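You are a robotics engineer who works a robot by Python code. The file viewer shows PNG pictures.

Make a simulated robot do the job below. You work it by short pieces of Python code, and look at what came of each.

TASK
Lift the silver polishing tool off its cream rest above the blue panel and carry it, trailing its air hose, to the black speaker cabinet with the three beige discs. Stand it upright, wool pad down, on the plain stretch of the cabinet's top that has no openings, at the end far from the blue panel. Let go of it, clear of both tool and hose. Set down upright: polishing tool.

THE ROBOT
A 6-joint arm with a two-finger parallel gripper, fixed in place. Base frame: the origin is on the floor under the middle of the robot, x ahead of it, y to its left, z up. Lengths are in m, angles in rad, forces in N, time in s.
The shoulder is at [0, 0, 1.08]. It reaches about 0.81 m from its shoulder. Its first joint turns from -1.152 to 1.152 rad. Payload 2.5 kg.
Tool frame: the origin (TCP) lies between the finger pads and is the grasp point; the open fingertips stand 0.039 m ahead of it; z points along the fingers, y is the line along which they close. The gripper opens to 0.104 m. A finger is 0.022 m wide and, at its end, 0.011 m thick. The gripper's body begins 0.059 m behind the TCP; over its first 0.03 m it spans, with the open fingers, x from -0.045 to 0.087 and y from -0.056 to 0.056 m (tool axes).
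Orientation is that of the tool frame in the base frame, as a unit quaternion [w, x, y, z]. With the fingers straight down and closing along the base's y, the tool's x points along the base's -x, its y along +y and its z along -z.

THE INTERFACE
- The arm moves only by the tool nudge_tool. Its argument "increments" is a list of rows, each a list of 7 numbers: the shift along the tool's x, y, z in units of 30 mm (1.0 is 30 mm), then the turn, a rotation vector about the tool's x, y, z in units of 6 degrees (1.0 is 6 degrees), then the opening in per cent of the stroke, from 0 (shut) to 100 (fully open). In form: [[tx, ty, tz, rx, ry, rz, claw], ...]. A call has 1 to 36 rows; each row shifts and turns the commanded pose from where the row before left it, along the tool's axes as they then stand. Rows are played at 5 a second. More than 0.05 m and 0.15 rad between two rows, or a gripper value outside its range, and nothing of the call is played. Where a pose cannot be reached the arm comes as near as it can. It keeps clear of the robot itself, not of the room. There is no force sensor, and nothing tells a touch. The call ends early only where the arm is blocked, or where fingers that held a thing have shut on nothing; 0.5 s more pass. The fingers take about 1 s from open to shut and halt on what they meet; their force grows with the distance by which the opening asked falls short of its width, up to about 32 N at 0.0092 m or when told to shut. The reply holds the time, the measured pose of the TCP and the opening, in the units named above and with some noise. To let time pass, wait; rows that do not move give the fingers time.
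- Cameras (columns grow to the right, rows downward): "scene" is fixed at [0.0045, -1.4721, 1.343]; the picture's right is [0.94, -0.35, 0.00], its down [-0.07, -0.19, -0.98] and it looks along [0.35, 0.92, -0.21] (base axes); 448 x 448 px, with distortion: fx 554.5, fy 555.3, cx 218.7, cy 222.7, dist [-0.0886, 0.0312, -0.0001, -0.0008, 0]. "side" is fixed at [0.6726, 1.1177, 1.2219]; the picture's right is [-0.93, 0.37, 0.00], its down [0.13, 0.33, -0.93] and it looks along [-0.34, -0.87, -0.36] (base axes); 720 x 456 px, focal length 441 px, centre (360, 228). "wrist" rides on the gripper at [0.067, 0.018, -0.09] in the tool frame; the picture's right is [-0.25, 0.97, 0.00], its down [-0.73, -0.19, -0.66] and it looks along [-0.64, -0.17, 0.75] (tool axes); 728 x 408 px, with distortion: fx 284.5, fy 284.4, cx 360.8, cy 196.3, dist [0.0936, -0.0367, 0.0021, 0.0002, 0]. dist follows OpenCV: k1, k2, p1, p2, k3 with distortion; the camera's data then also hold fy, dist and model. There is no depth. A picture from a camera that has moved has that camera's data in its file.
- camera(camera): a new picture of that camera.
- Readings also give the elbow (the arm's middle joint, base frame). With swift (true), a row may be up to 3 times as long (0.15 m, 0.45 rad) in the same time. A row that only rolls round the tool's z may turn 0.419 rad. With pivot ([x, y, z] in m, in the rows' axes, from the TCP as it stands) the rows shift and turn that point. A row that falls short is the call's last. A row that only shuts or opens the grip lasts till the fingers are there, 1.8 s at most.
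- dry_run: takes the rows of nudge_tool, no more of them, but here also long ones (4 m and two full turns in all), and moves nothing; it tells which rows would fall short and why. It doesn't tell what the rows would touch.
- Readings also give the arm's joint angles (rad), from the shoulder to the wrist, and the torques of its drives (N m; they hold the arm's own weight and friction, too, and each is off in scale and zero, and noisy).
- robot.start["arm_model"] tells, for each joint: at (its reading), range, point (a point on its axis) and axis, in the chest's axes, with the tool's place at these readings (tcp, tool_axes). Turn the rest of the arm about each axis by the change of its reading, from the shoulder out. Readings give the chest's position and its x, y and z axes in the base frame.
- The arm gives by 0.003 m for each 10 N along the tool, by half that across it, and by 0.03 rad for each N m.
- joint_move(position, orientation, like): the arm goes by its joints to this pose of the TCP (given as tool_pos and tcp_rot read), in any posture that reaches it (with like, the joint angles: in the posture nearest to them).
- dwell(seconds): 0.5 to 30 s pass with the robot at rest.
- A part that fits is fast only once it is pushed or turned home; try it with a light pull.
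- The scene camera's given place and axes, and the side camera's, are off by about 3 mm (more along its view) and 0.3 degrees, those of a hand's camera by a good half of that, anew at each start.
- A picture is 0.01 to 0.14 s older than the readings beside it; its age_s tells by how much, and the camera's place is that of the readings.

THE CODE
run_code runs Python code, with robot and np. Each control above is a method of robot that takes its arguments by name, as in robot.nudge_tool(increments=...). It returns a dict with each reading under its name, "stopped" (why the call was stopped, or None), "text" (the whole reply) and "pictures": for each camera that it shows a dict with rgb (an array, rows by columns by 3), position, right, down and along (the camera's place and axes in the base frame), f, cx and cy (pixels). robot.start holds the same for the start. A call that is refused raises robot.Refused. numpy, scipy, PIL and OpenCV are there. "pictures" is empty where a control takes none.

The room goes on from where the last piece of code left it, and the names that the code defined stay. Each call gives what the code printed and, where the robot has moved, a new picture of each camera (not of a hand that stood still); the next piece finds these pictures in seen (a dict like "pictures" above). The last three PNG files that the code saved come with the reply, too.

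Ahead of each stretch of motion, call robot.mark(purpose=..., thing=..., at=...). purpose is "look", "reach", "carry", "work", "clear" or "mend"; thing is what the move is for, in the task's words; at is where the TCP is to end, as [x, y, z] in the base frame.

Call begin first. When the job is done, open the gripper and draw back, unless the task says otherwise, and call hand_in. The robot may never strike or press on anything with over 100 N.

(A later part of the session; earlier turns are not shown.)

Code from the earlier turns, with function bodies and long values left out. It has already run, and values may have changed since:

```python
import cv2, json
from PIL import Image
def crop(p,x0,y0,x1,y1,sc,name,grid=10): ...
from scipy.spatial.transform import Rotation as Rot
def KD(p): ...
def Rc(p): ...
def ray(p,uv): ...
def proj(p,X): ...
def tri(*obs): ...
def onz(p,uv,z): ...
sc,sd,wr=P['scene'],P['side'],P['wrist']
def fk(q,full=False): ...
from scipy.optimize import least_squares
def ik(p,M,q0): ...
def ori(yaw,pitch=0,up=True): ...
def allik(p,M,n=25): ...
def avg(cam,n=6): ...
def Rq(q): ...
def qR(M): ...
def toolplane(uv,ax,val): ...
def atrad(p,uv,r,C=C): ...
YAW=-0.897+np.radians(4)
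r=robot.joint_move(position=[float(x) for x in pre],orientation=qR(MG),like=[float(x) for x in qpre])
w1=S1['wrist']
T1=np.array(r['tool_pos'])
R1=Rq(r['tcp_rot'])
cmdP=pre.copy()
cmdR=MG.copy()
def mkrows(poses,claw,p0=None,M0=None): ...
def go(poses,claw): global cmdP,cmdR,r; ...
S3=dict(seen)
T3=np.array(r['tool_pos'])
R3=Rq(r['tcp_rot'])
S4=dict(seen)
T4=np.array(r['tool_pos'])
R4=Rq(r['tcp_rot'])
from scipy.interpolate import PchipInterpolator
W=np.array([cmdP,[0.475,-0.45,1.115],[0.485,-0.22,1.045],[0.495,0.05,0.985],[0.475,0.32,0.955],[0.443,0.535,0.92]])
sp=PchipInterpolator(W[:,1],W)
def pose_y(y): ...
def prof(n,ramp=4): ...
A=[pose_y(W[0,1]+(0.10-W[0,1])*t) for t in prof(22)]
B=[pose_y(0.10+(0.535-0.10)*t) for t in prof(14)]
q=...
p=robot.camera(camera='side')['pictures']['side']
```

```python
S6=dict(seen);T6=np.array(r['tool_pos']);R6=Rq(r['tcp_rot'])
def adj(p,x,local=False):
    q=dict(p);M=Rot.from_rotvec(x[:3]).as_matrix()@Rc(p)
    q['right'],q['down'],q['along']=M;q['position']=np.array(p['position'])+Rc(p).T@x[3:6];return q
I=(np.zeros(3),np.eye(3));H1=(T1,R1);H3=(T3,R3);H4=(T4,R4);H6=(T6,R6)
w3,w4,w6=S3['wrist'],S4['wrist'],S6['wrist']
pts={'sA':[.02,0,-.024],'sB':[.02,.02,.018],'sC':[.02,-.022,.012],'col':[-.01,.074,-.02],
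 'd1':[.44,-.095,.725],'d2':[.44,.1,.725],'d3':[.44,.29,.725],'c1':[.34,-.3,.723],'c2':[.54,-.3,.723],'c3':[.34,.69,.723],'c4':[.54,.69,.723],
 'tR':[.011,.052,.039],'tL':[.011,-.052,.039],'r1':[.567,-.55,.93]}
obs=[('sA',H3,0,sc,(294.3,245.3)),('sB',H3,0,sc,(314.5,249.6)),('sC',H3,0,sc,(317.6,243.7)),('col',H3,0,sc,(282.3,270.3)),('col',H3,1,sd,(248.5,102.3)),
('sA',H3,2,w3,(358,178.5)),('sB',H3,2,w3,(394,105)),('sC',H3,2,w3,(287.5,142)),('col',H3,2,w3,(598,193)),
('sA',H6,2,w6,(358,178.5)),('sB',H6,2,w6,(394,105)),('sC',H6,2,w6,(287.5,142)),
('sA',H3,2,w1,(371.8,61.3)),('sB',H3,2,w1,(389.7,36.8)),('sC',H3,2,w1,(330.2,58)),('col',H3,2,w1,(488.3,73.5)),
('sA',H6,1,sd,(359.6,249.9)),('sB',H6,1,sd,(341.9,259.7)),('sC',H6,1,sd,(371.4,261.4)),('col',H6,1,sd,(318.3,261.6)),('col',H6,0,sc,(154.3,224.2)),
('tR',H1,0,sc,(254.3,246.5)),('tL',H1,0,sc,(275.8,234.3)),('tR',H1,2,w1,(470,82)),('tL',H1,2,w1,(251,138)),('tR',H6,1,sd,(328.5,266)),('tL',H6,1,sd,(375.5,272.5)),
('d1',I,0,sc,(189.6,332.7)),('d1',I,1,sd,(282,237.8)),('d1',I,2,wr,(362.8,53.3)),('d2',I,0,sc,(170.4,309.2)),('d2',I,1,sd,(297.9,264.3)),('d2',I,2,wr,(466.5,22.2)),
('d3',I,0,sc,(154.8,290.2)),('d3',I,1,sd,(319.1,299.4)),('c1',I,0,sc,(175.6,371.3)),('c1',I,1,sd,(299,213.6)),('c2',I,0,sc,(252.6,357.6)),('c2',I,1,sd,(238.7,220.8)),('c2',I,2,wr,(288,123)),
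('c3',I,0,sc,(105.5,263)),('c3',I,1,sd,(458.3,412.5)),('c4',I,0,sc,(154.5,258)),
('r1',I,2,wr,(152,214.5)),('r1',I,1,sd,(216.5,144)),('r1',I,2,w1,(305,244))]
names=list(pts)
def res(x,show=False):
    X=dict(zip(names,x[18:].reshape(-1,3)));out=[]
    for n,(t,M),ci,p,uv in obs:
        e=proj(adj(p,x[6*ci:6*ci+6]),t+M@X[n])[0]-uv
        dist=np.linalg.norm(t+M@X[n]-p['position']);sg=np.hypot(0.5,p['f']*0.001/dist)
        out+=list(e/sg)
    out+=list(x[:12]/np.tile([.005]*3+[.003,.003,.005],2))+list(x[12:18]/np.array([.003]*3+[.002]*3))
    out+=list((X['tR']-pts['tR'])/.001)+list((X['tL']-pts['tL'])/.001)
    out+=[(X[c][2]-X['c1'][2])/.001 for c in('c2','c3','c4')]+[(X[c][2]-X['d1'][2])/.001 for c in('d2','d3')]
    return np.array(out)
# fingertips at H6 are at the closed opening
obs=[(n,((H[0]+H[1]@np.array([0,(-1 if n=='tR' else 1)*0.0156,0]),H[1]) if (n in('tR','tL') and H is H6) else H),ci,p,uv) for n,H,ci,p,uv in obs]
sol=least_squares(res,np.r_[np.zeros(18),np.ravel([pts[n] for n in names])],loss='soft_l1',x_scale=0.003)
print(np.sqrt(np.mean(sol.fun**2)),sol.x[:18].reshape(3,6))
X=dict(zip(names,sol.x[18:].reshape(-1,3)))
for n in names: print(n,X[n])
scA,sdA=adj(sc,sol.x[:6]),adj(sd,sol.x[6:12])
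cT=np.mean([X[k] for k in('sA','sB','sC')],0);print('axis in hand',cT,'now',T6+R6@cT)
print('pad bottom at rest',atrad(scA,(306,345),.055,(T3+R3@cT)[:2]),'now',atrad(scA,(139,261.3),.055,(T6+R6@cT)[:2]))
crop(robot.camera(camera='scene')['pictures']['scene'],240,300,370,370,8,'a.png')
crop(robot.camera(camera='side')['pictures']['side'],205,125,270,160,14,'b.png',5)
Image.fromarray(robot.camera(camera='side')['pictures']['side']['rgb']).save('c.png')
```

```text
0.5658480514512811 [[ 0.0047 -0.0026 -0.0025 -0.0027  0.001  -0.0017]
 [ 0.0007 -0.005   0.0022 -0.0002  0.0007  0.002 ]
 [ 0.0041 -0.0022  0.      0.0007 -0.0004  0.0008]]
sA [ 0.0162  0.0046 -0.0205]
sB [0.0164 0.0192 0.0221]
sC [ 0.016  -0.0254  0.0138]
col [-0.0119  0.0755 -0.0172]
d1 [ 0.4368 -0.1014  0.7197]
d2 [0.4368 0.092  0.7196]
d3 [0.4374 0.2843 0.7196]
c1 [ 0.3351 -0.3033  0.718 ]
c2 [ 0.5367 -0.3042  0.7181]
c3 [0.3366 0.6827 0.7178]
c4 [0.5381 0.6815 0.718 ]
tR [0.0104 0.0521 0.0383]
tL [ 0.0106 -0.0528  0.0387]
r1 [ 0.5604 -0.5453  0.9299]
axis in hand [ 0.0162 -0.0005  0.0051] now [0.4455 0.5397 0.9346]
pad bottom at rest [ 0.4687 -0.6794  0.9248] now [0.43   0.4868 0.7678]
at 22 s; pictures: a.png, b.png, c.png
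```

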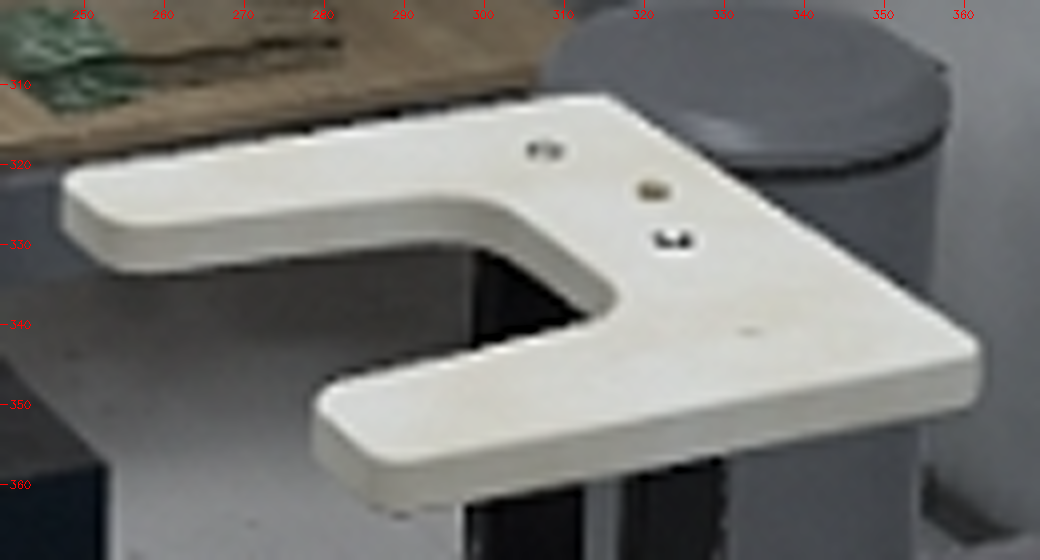

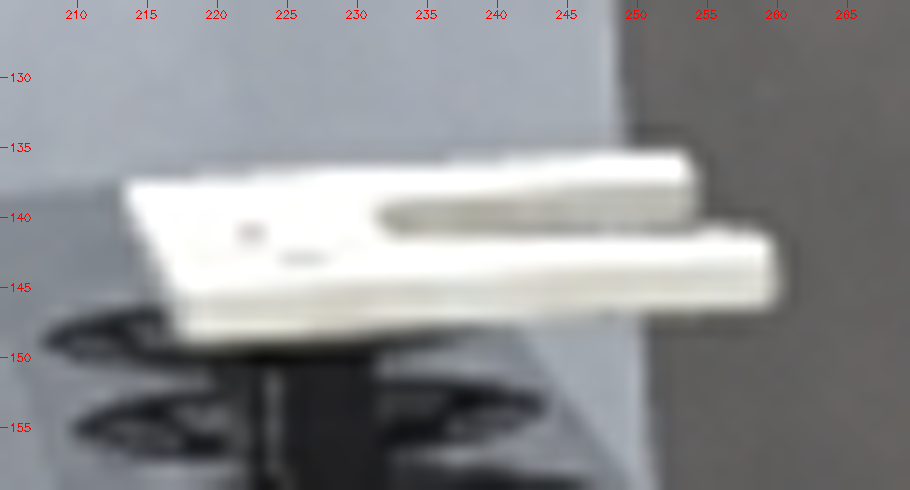

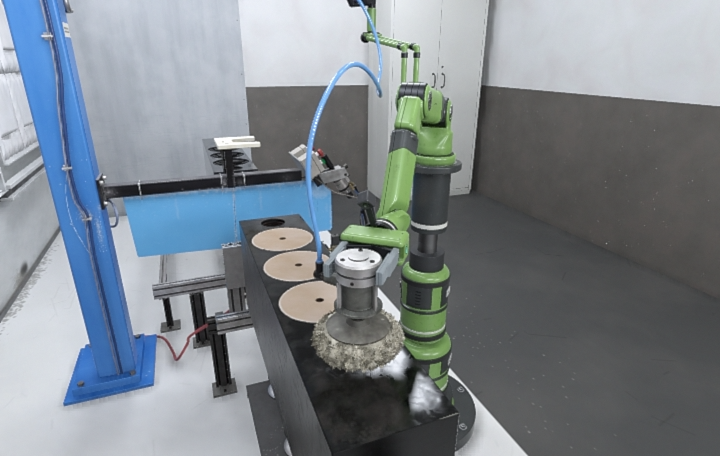

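```python
a=tri((scA,(321,323.2)),(sdA,(222.4,141)));b=tri((scA,(362.3,342.5)),(sdA,(213.3,137.6)));c=tri((scA,(315.5,311.2)),(sdA,(216.8,145.6)))
print(a,b,c)
zr=np.mean([a[0][2],b[0][2],c[0][2]]);hT=T3[2]-zr;print(zr,hT)
assert 0.143<hT<0.154
goal=np.array([0.4373,0.532,0.718+hT-0.0005]);goal[:2]-=(cmdR@cT)[:2];print(goal)
dz=goal-cmdP
fz=np.cumsum([5,10,11,9,6,4,3,2,1.5]);fz/=fz[-1];fl=[.2,.55,.85,1,1,1,1,1,1]
poses=[(cmdP+dz*np.array([u,u,v]),cmdR) for u,v in zip(fl,fz)]
robot.mark(purpose='carry',thing='polishing tool',at=[float(x) for x in goal])
go(poses,0)
p=robot.camera(camera='scene')['pictures']['scene'];crop(p,80,180,200,310,8,'a.png')
p=robot.camera(camera='side')['pictures']['side'];crop(p,260,200,480,456,4,'b.png')
```

```text
(array([ 0.5378, -0.6144,  0.9302]), [array([-0.2,  0.1]), array([-0.1, -0.1])]) (array([ 0.5625, -0.715 ,  0.9284]), [array([-0.1,  0. ]), array([ 0., -0.])]) (array([ 0.5644, -0.5481,  0.9265]), [array([-0.4,  0.3]), array([-0.2, -0.2])])
0.9283642883626838 0.1471357116373161
[0.4344 0.5277 0.8646]
None cmd [0.4344 0.5277 0.8646]
time_s: 24.2
tool_pos: [0.4335, 0.5268, 0.8666]
tcp_rot: [-0.301, 0.64, 0.301, 0.64]
opening: 0.0728
joint angles: [-0.883, 1.436, 0.0, 1.244, 0.37, -1.306, -2.777]
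joint torques: [-0.26, -13.76, 0.2, -5.26, -0.21, -1.31, -0.09]
elbow: [0.2102, 0.2555, 1.0962]
joints allow a turn about the tool's z of: [5.76, -0.175]
chest position: [0.0001, -0.0009, 1.0788]
chest axes: [[1.0, 0.0, 0.0], [0.0, 1.0, 0.0], [0.0, 0.0, 1.0]]
at 24 s; pictures: scene, wrist, side, a.png, b.png
```

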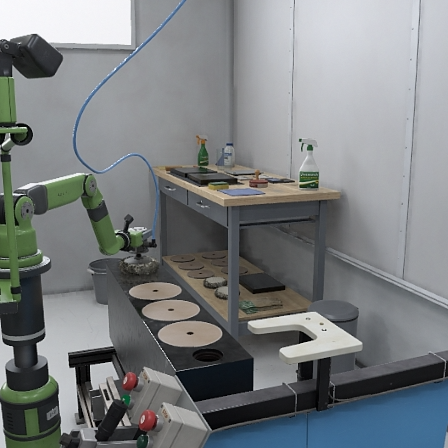

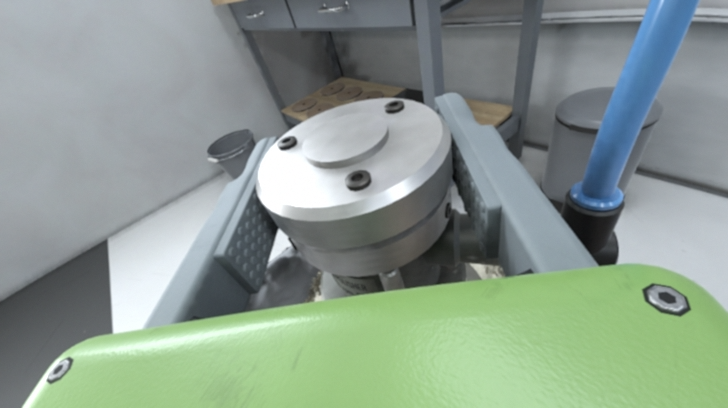

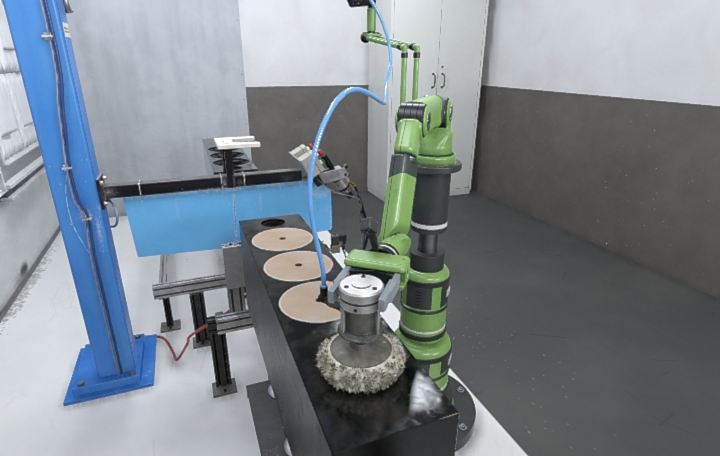

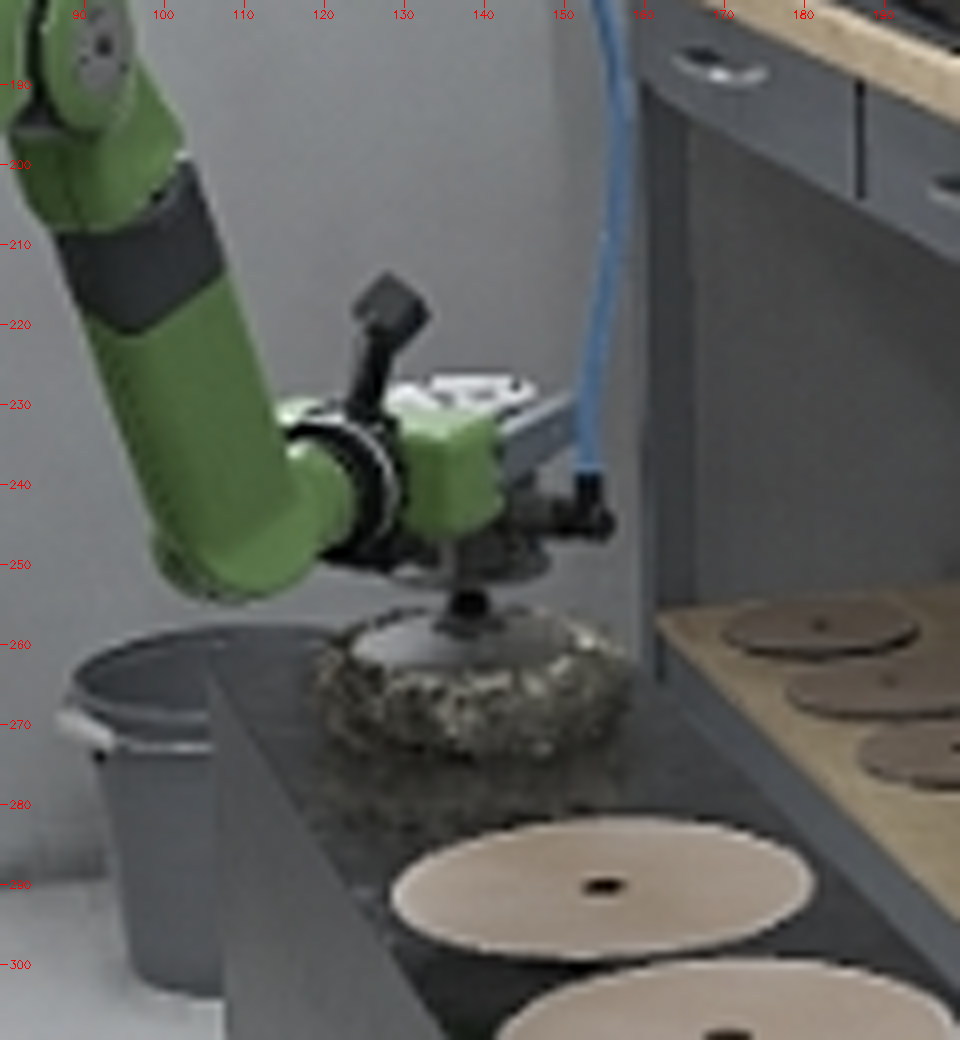

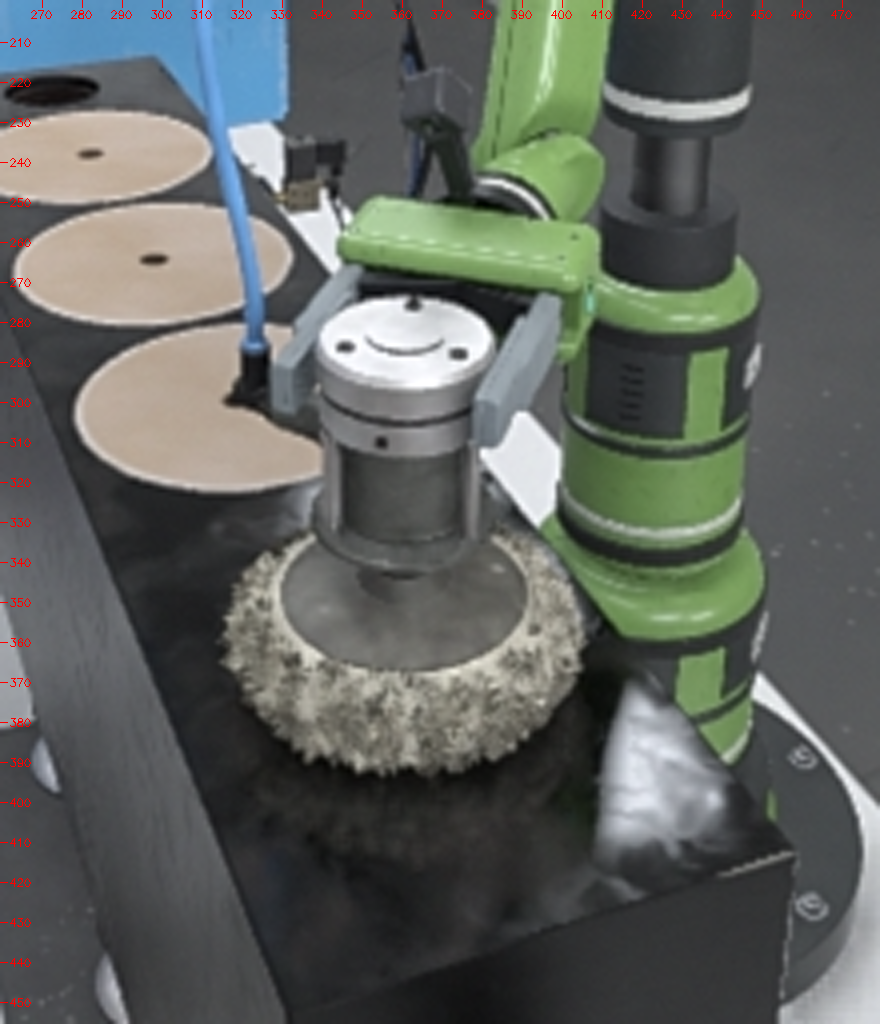

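```python
robot.mark(purpose='clear',thing='polishing tool',at=[float(x) for x in cmdP])
go([(cmdP,cmdR)],85)
```

```text
None cmd [0.4344 0.5277 0.8646]
time_s: 25.0
tool_pos: [0.4352, 0.5278, 0.8647]
tcp_rot: [-0.301, 0.641, 0.301, 0.639]
opening: 0.0885
joint angles: [-0.883, 1.445, 0.0, 1.236, 0.37, -1.307, -2.777]
joint torques: [0.06, -12.38, 0.17, -3.73, 0.05, -1.02, 0.01]
elbow: [0.2094, 0.257, 1.0929]
joints allow a turn about the tool's z of: [5.76, -0.175]
chest position: [0.0001, -0.0009, 1.0788]
chest axes: [[1.0, 0.0, 0.0], [0.0, 1.0, 0.0], [0.0, 0.0, 1.0]]
at 25 s; pictures: scene, wrist, side
```

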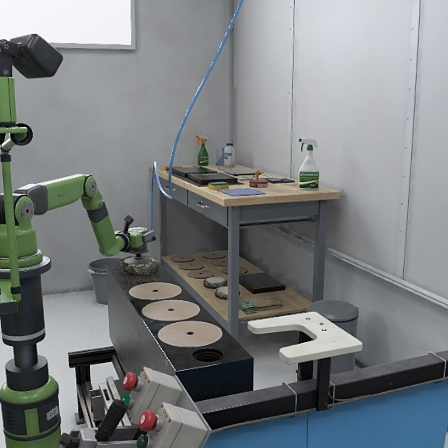

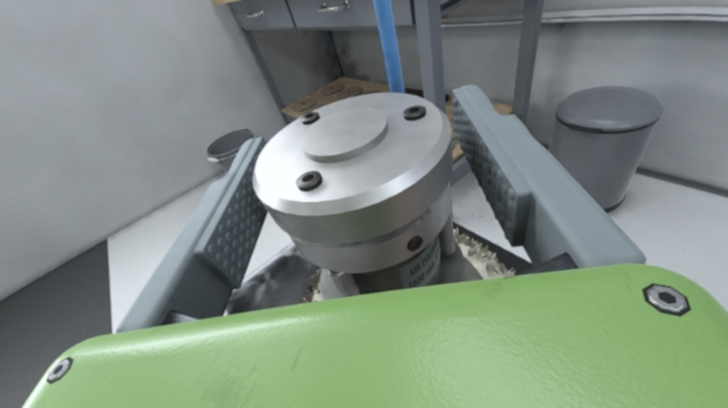

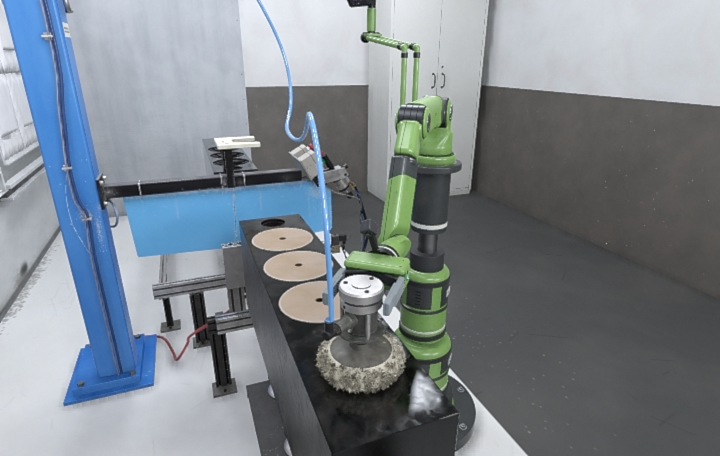

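```python
ims=[]
for i in range(3):
    a=robot.camera(camera='wrist');b=robot.camera(camera='side');c=robot.camera(camera='scene')
    ims.append(np.hstack([cv2.copyMakeBorder(a['pictures']['wrist']['rgb'][:,150:650],0,48,0,0,0),b['pictures']['side']['rgb'][:,150:520],cv2.copyMakeBorder(c['pictures']['scene']['rgb'][:,:300],0,8,0,0,0)]))
Image.fromarray(np.vstack(ims)).save('a.png')
crop(b['pictures']['side'],260,200,480,456,4,'b.png')
```

```text
at 30 s; pictures: a.png, b.png
```

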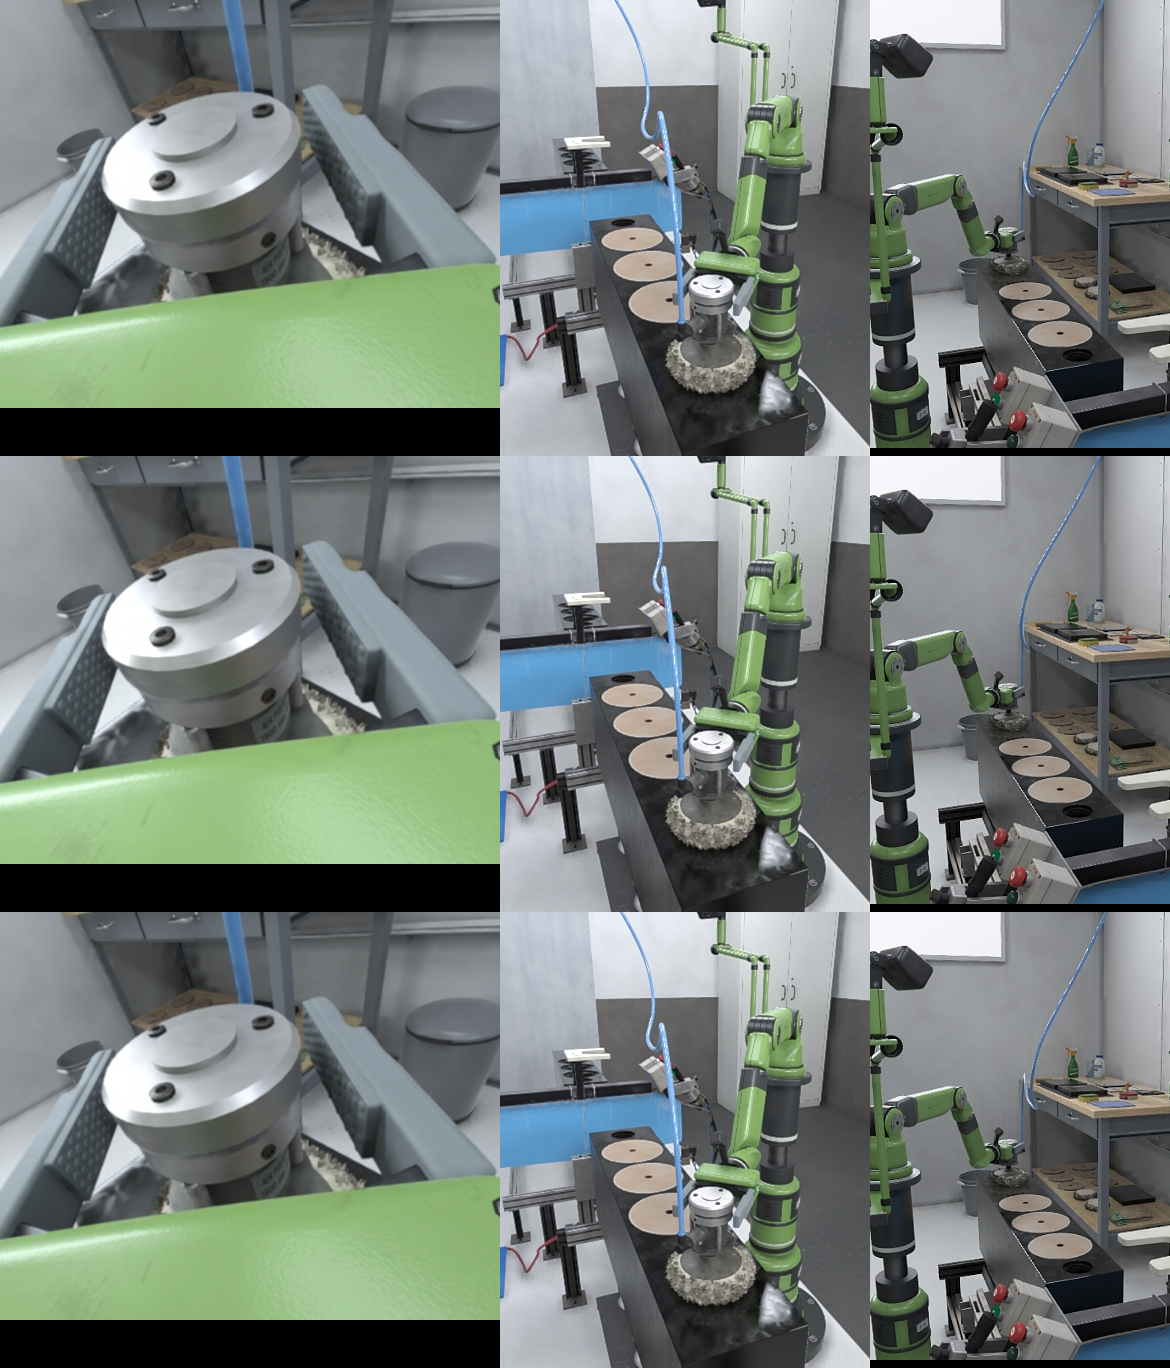

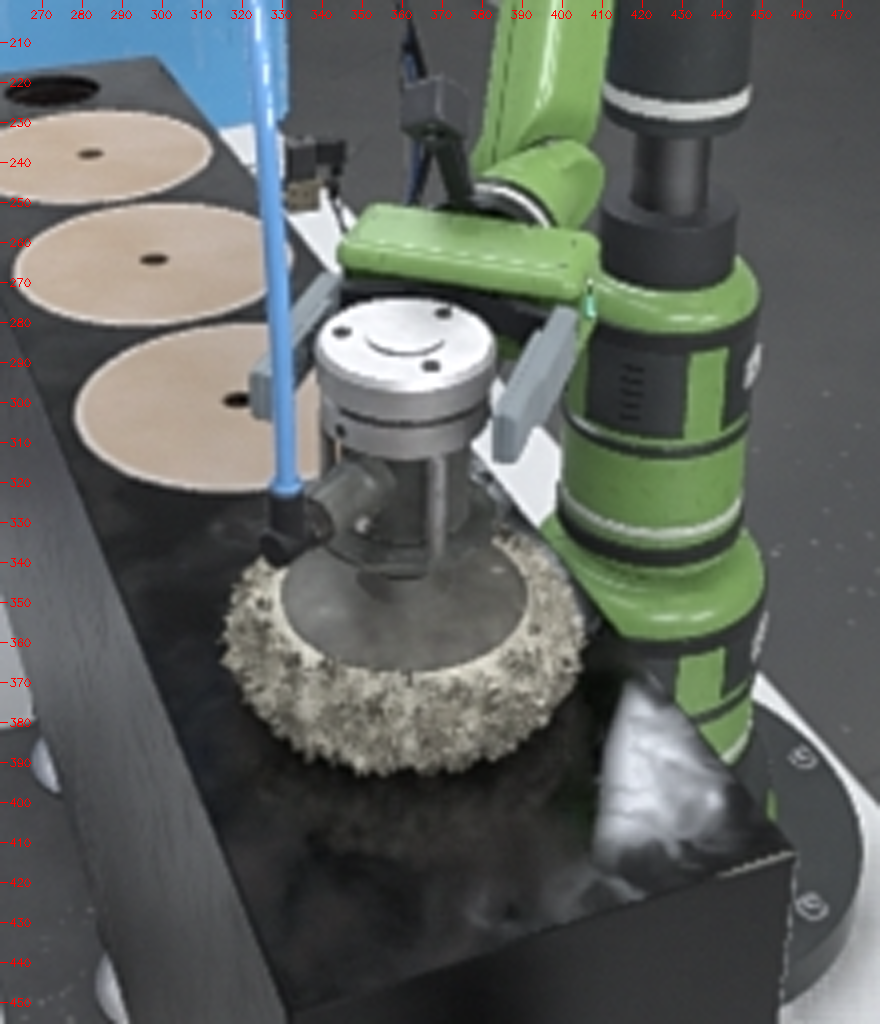

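```python
bk=np.cumsum([.008,.017,.025,.03,.03,.028,.021,.011]);upz=[0,0,0,.002,.008,.017,.026,.03]
poses=[(cmdP-cmdR[:,2]*b+np.array([0,0,u]),cmdR) for b,u in zip(bk,upz)]
cl=[90,96,100,100,100,100,100,100]
d=robot.dry_run(increments=mkrows(poses,cl));print(d['text']);assert 'every row' in d['text']
robot.mark(purpose='clear',thing='polishing tool',at=[float(x) for x in poses[-1][0]])
go(poses,cl)
```

```text
every row is in reach
None cmd [0.326  0.3968 0.8946]
time_s: 33.0
tool_pos: [0.3248, 0.3963, 0.8939]
tcp_rot: [-0.302, 0.64, 0.302, 0.639]
opening: 0.104
joint angles: [-0.888, 1.229, 0.0, 2.072, 0.749, -2.14, -2.4]
joint torques: [0.22, -9.72, 0.08, -1.34, 0.0, -0.78, 0.06]
elbow: [0.2017, 0.2475, 1.1623]
joints allow a turn about the tool's z of: [5.411, -0.524]
chest position: [0.0001, -0.0009, 1.0788]
chest axes: [[1.0, 0.0, 0.0], [0.0, 1.0, 0.0], [0.0, 0.0, 1.0]]
at 33 s; pictures: scene, wrist, side
```

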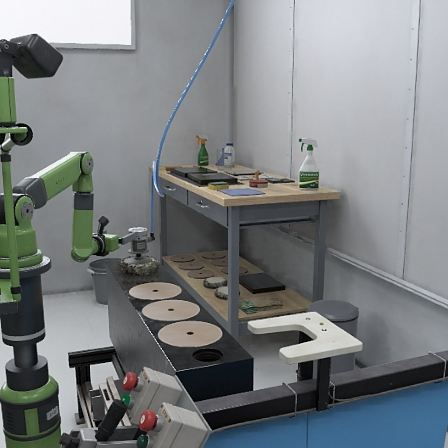

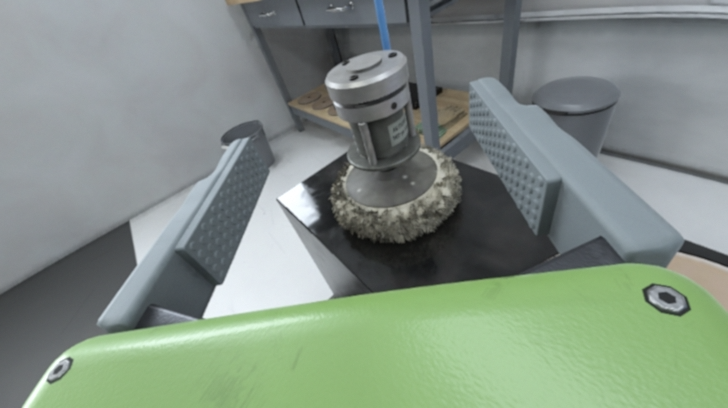

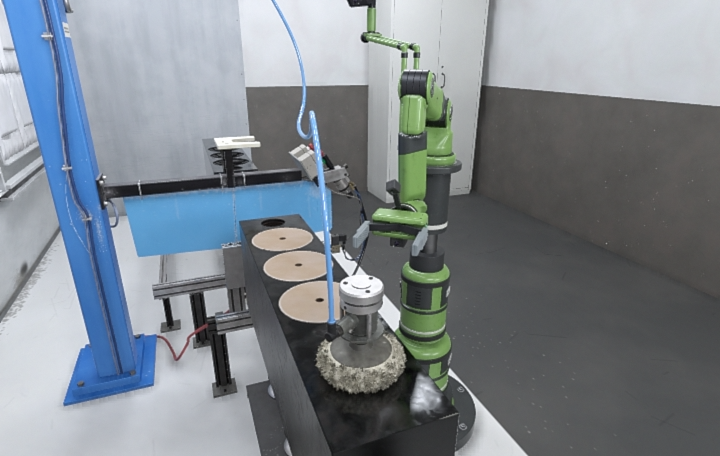

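```python
import time
a=seen['side']['rgb'].astype(np.float32);time.sleep(2)
p=robot.camera(camera='side')['pictures']['side'];b=p['rgb'].astype(np.float32)
print('shift px',cv2.phaseCorrelate(a[270:398,336:410].mean(2),b[270:398,336:410].mean(2)))
print('head centre',np.mean([onz(sdA,u,0.718+hT+cT[0]) for u in[(345,282.3),(370.5,277.8),(367.2,291)]],0),'disc centre',onz(sdA,(360.6,349.3),0.718+0.041))
crop(p,260,170,480,456,4,'a.png')
crop(robot.camera(camera='scene')['pictures']['scene'],60,140,220,320,6,'b.png')
```

```text
shift px ((0.5122544046925483, -0.005027495062577714), 0.9958181197444598)
head centre [0.4361 0.5294 0.8813] disc centre [0.4384 0.5353 0.759 ]
at 33 s; pictures: a.png, b.png
```

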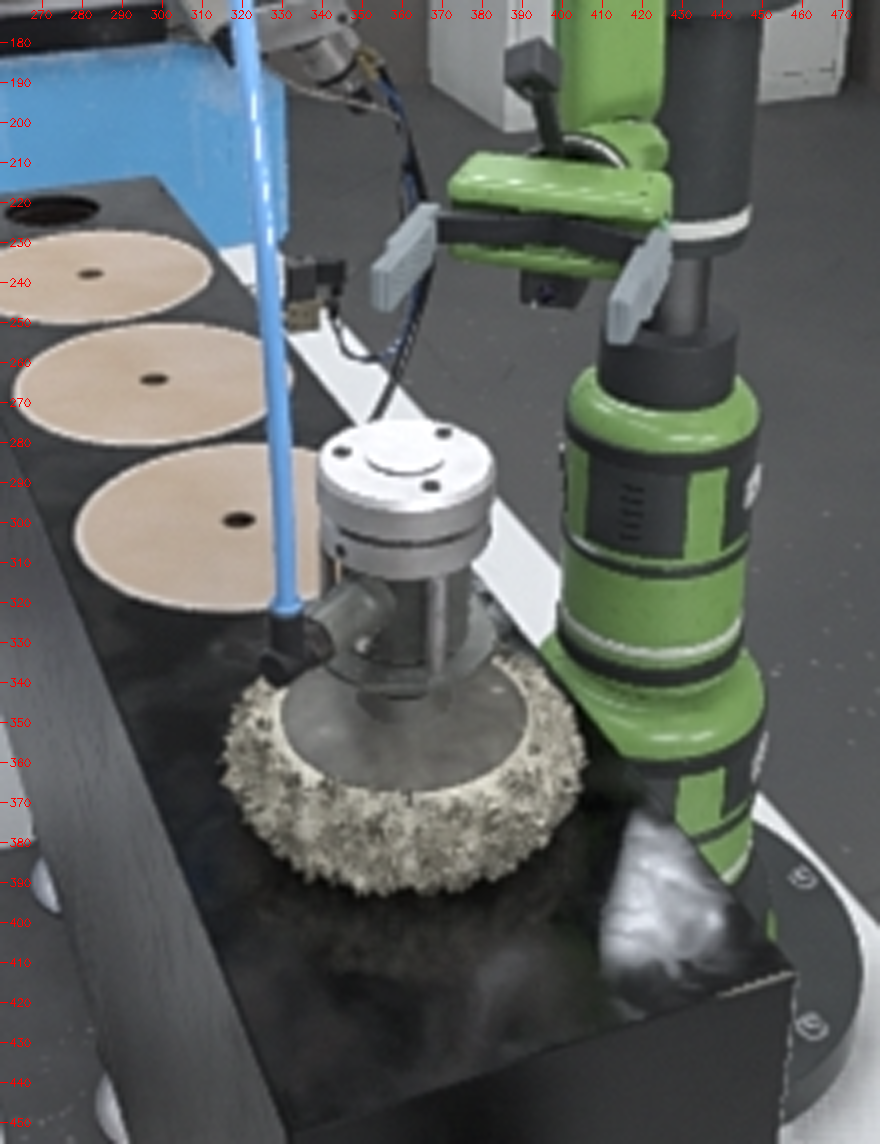

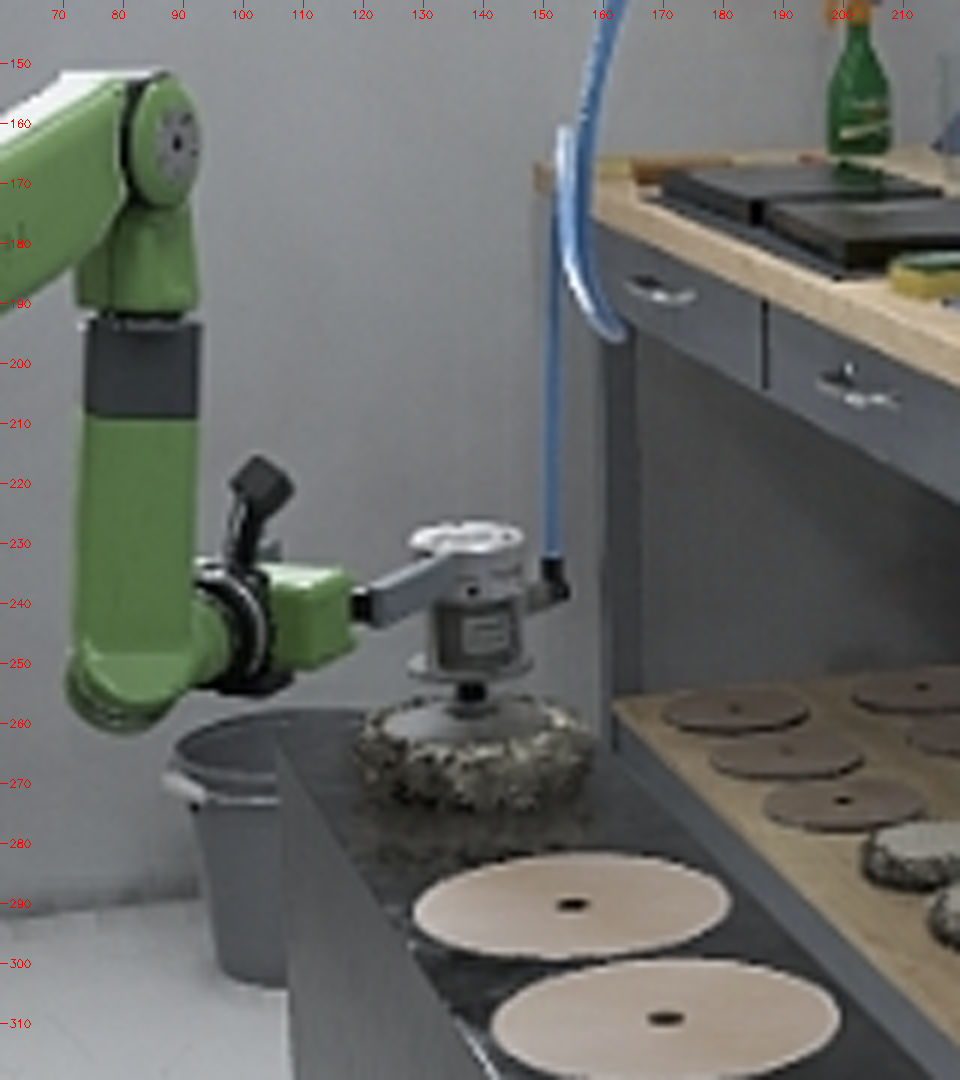

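Request:
hand_in()

```text
Handed in.
```

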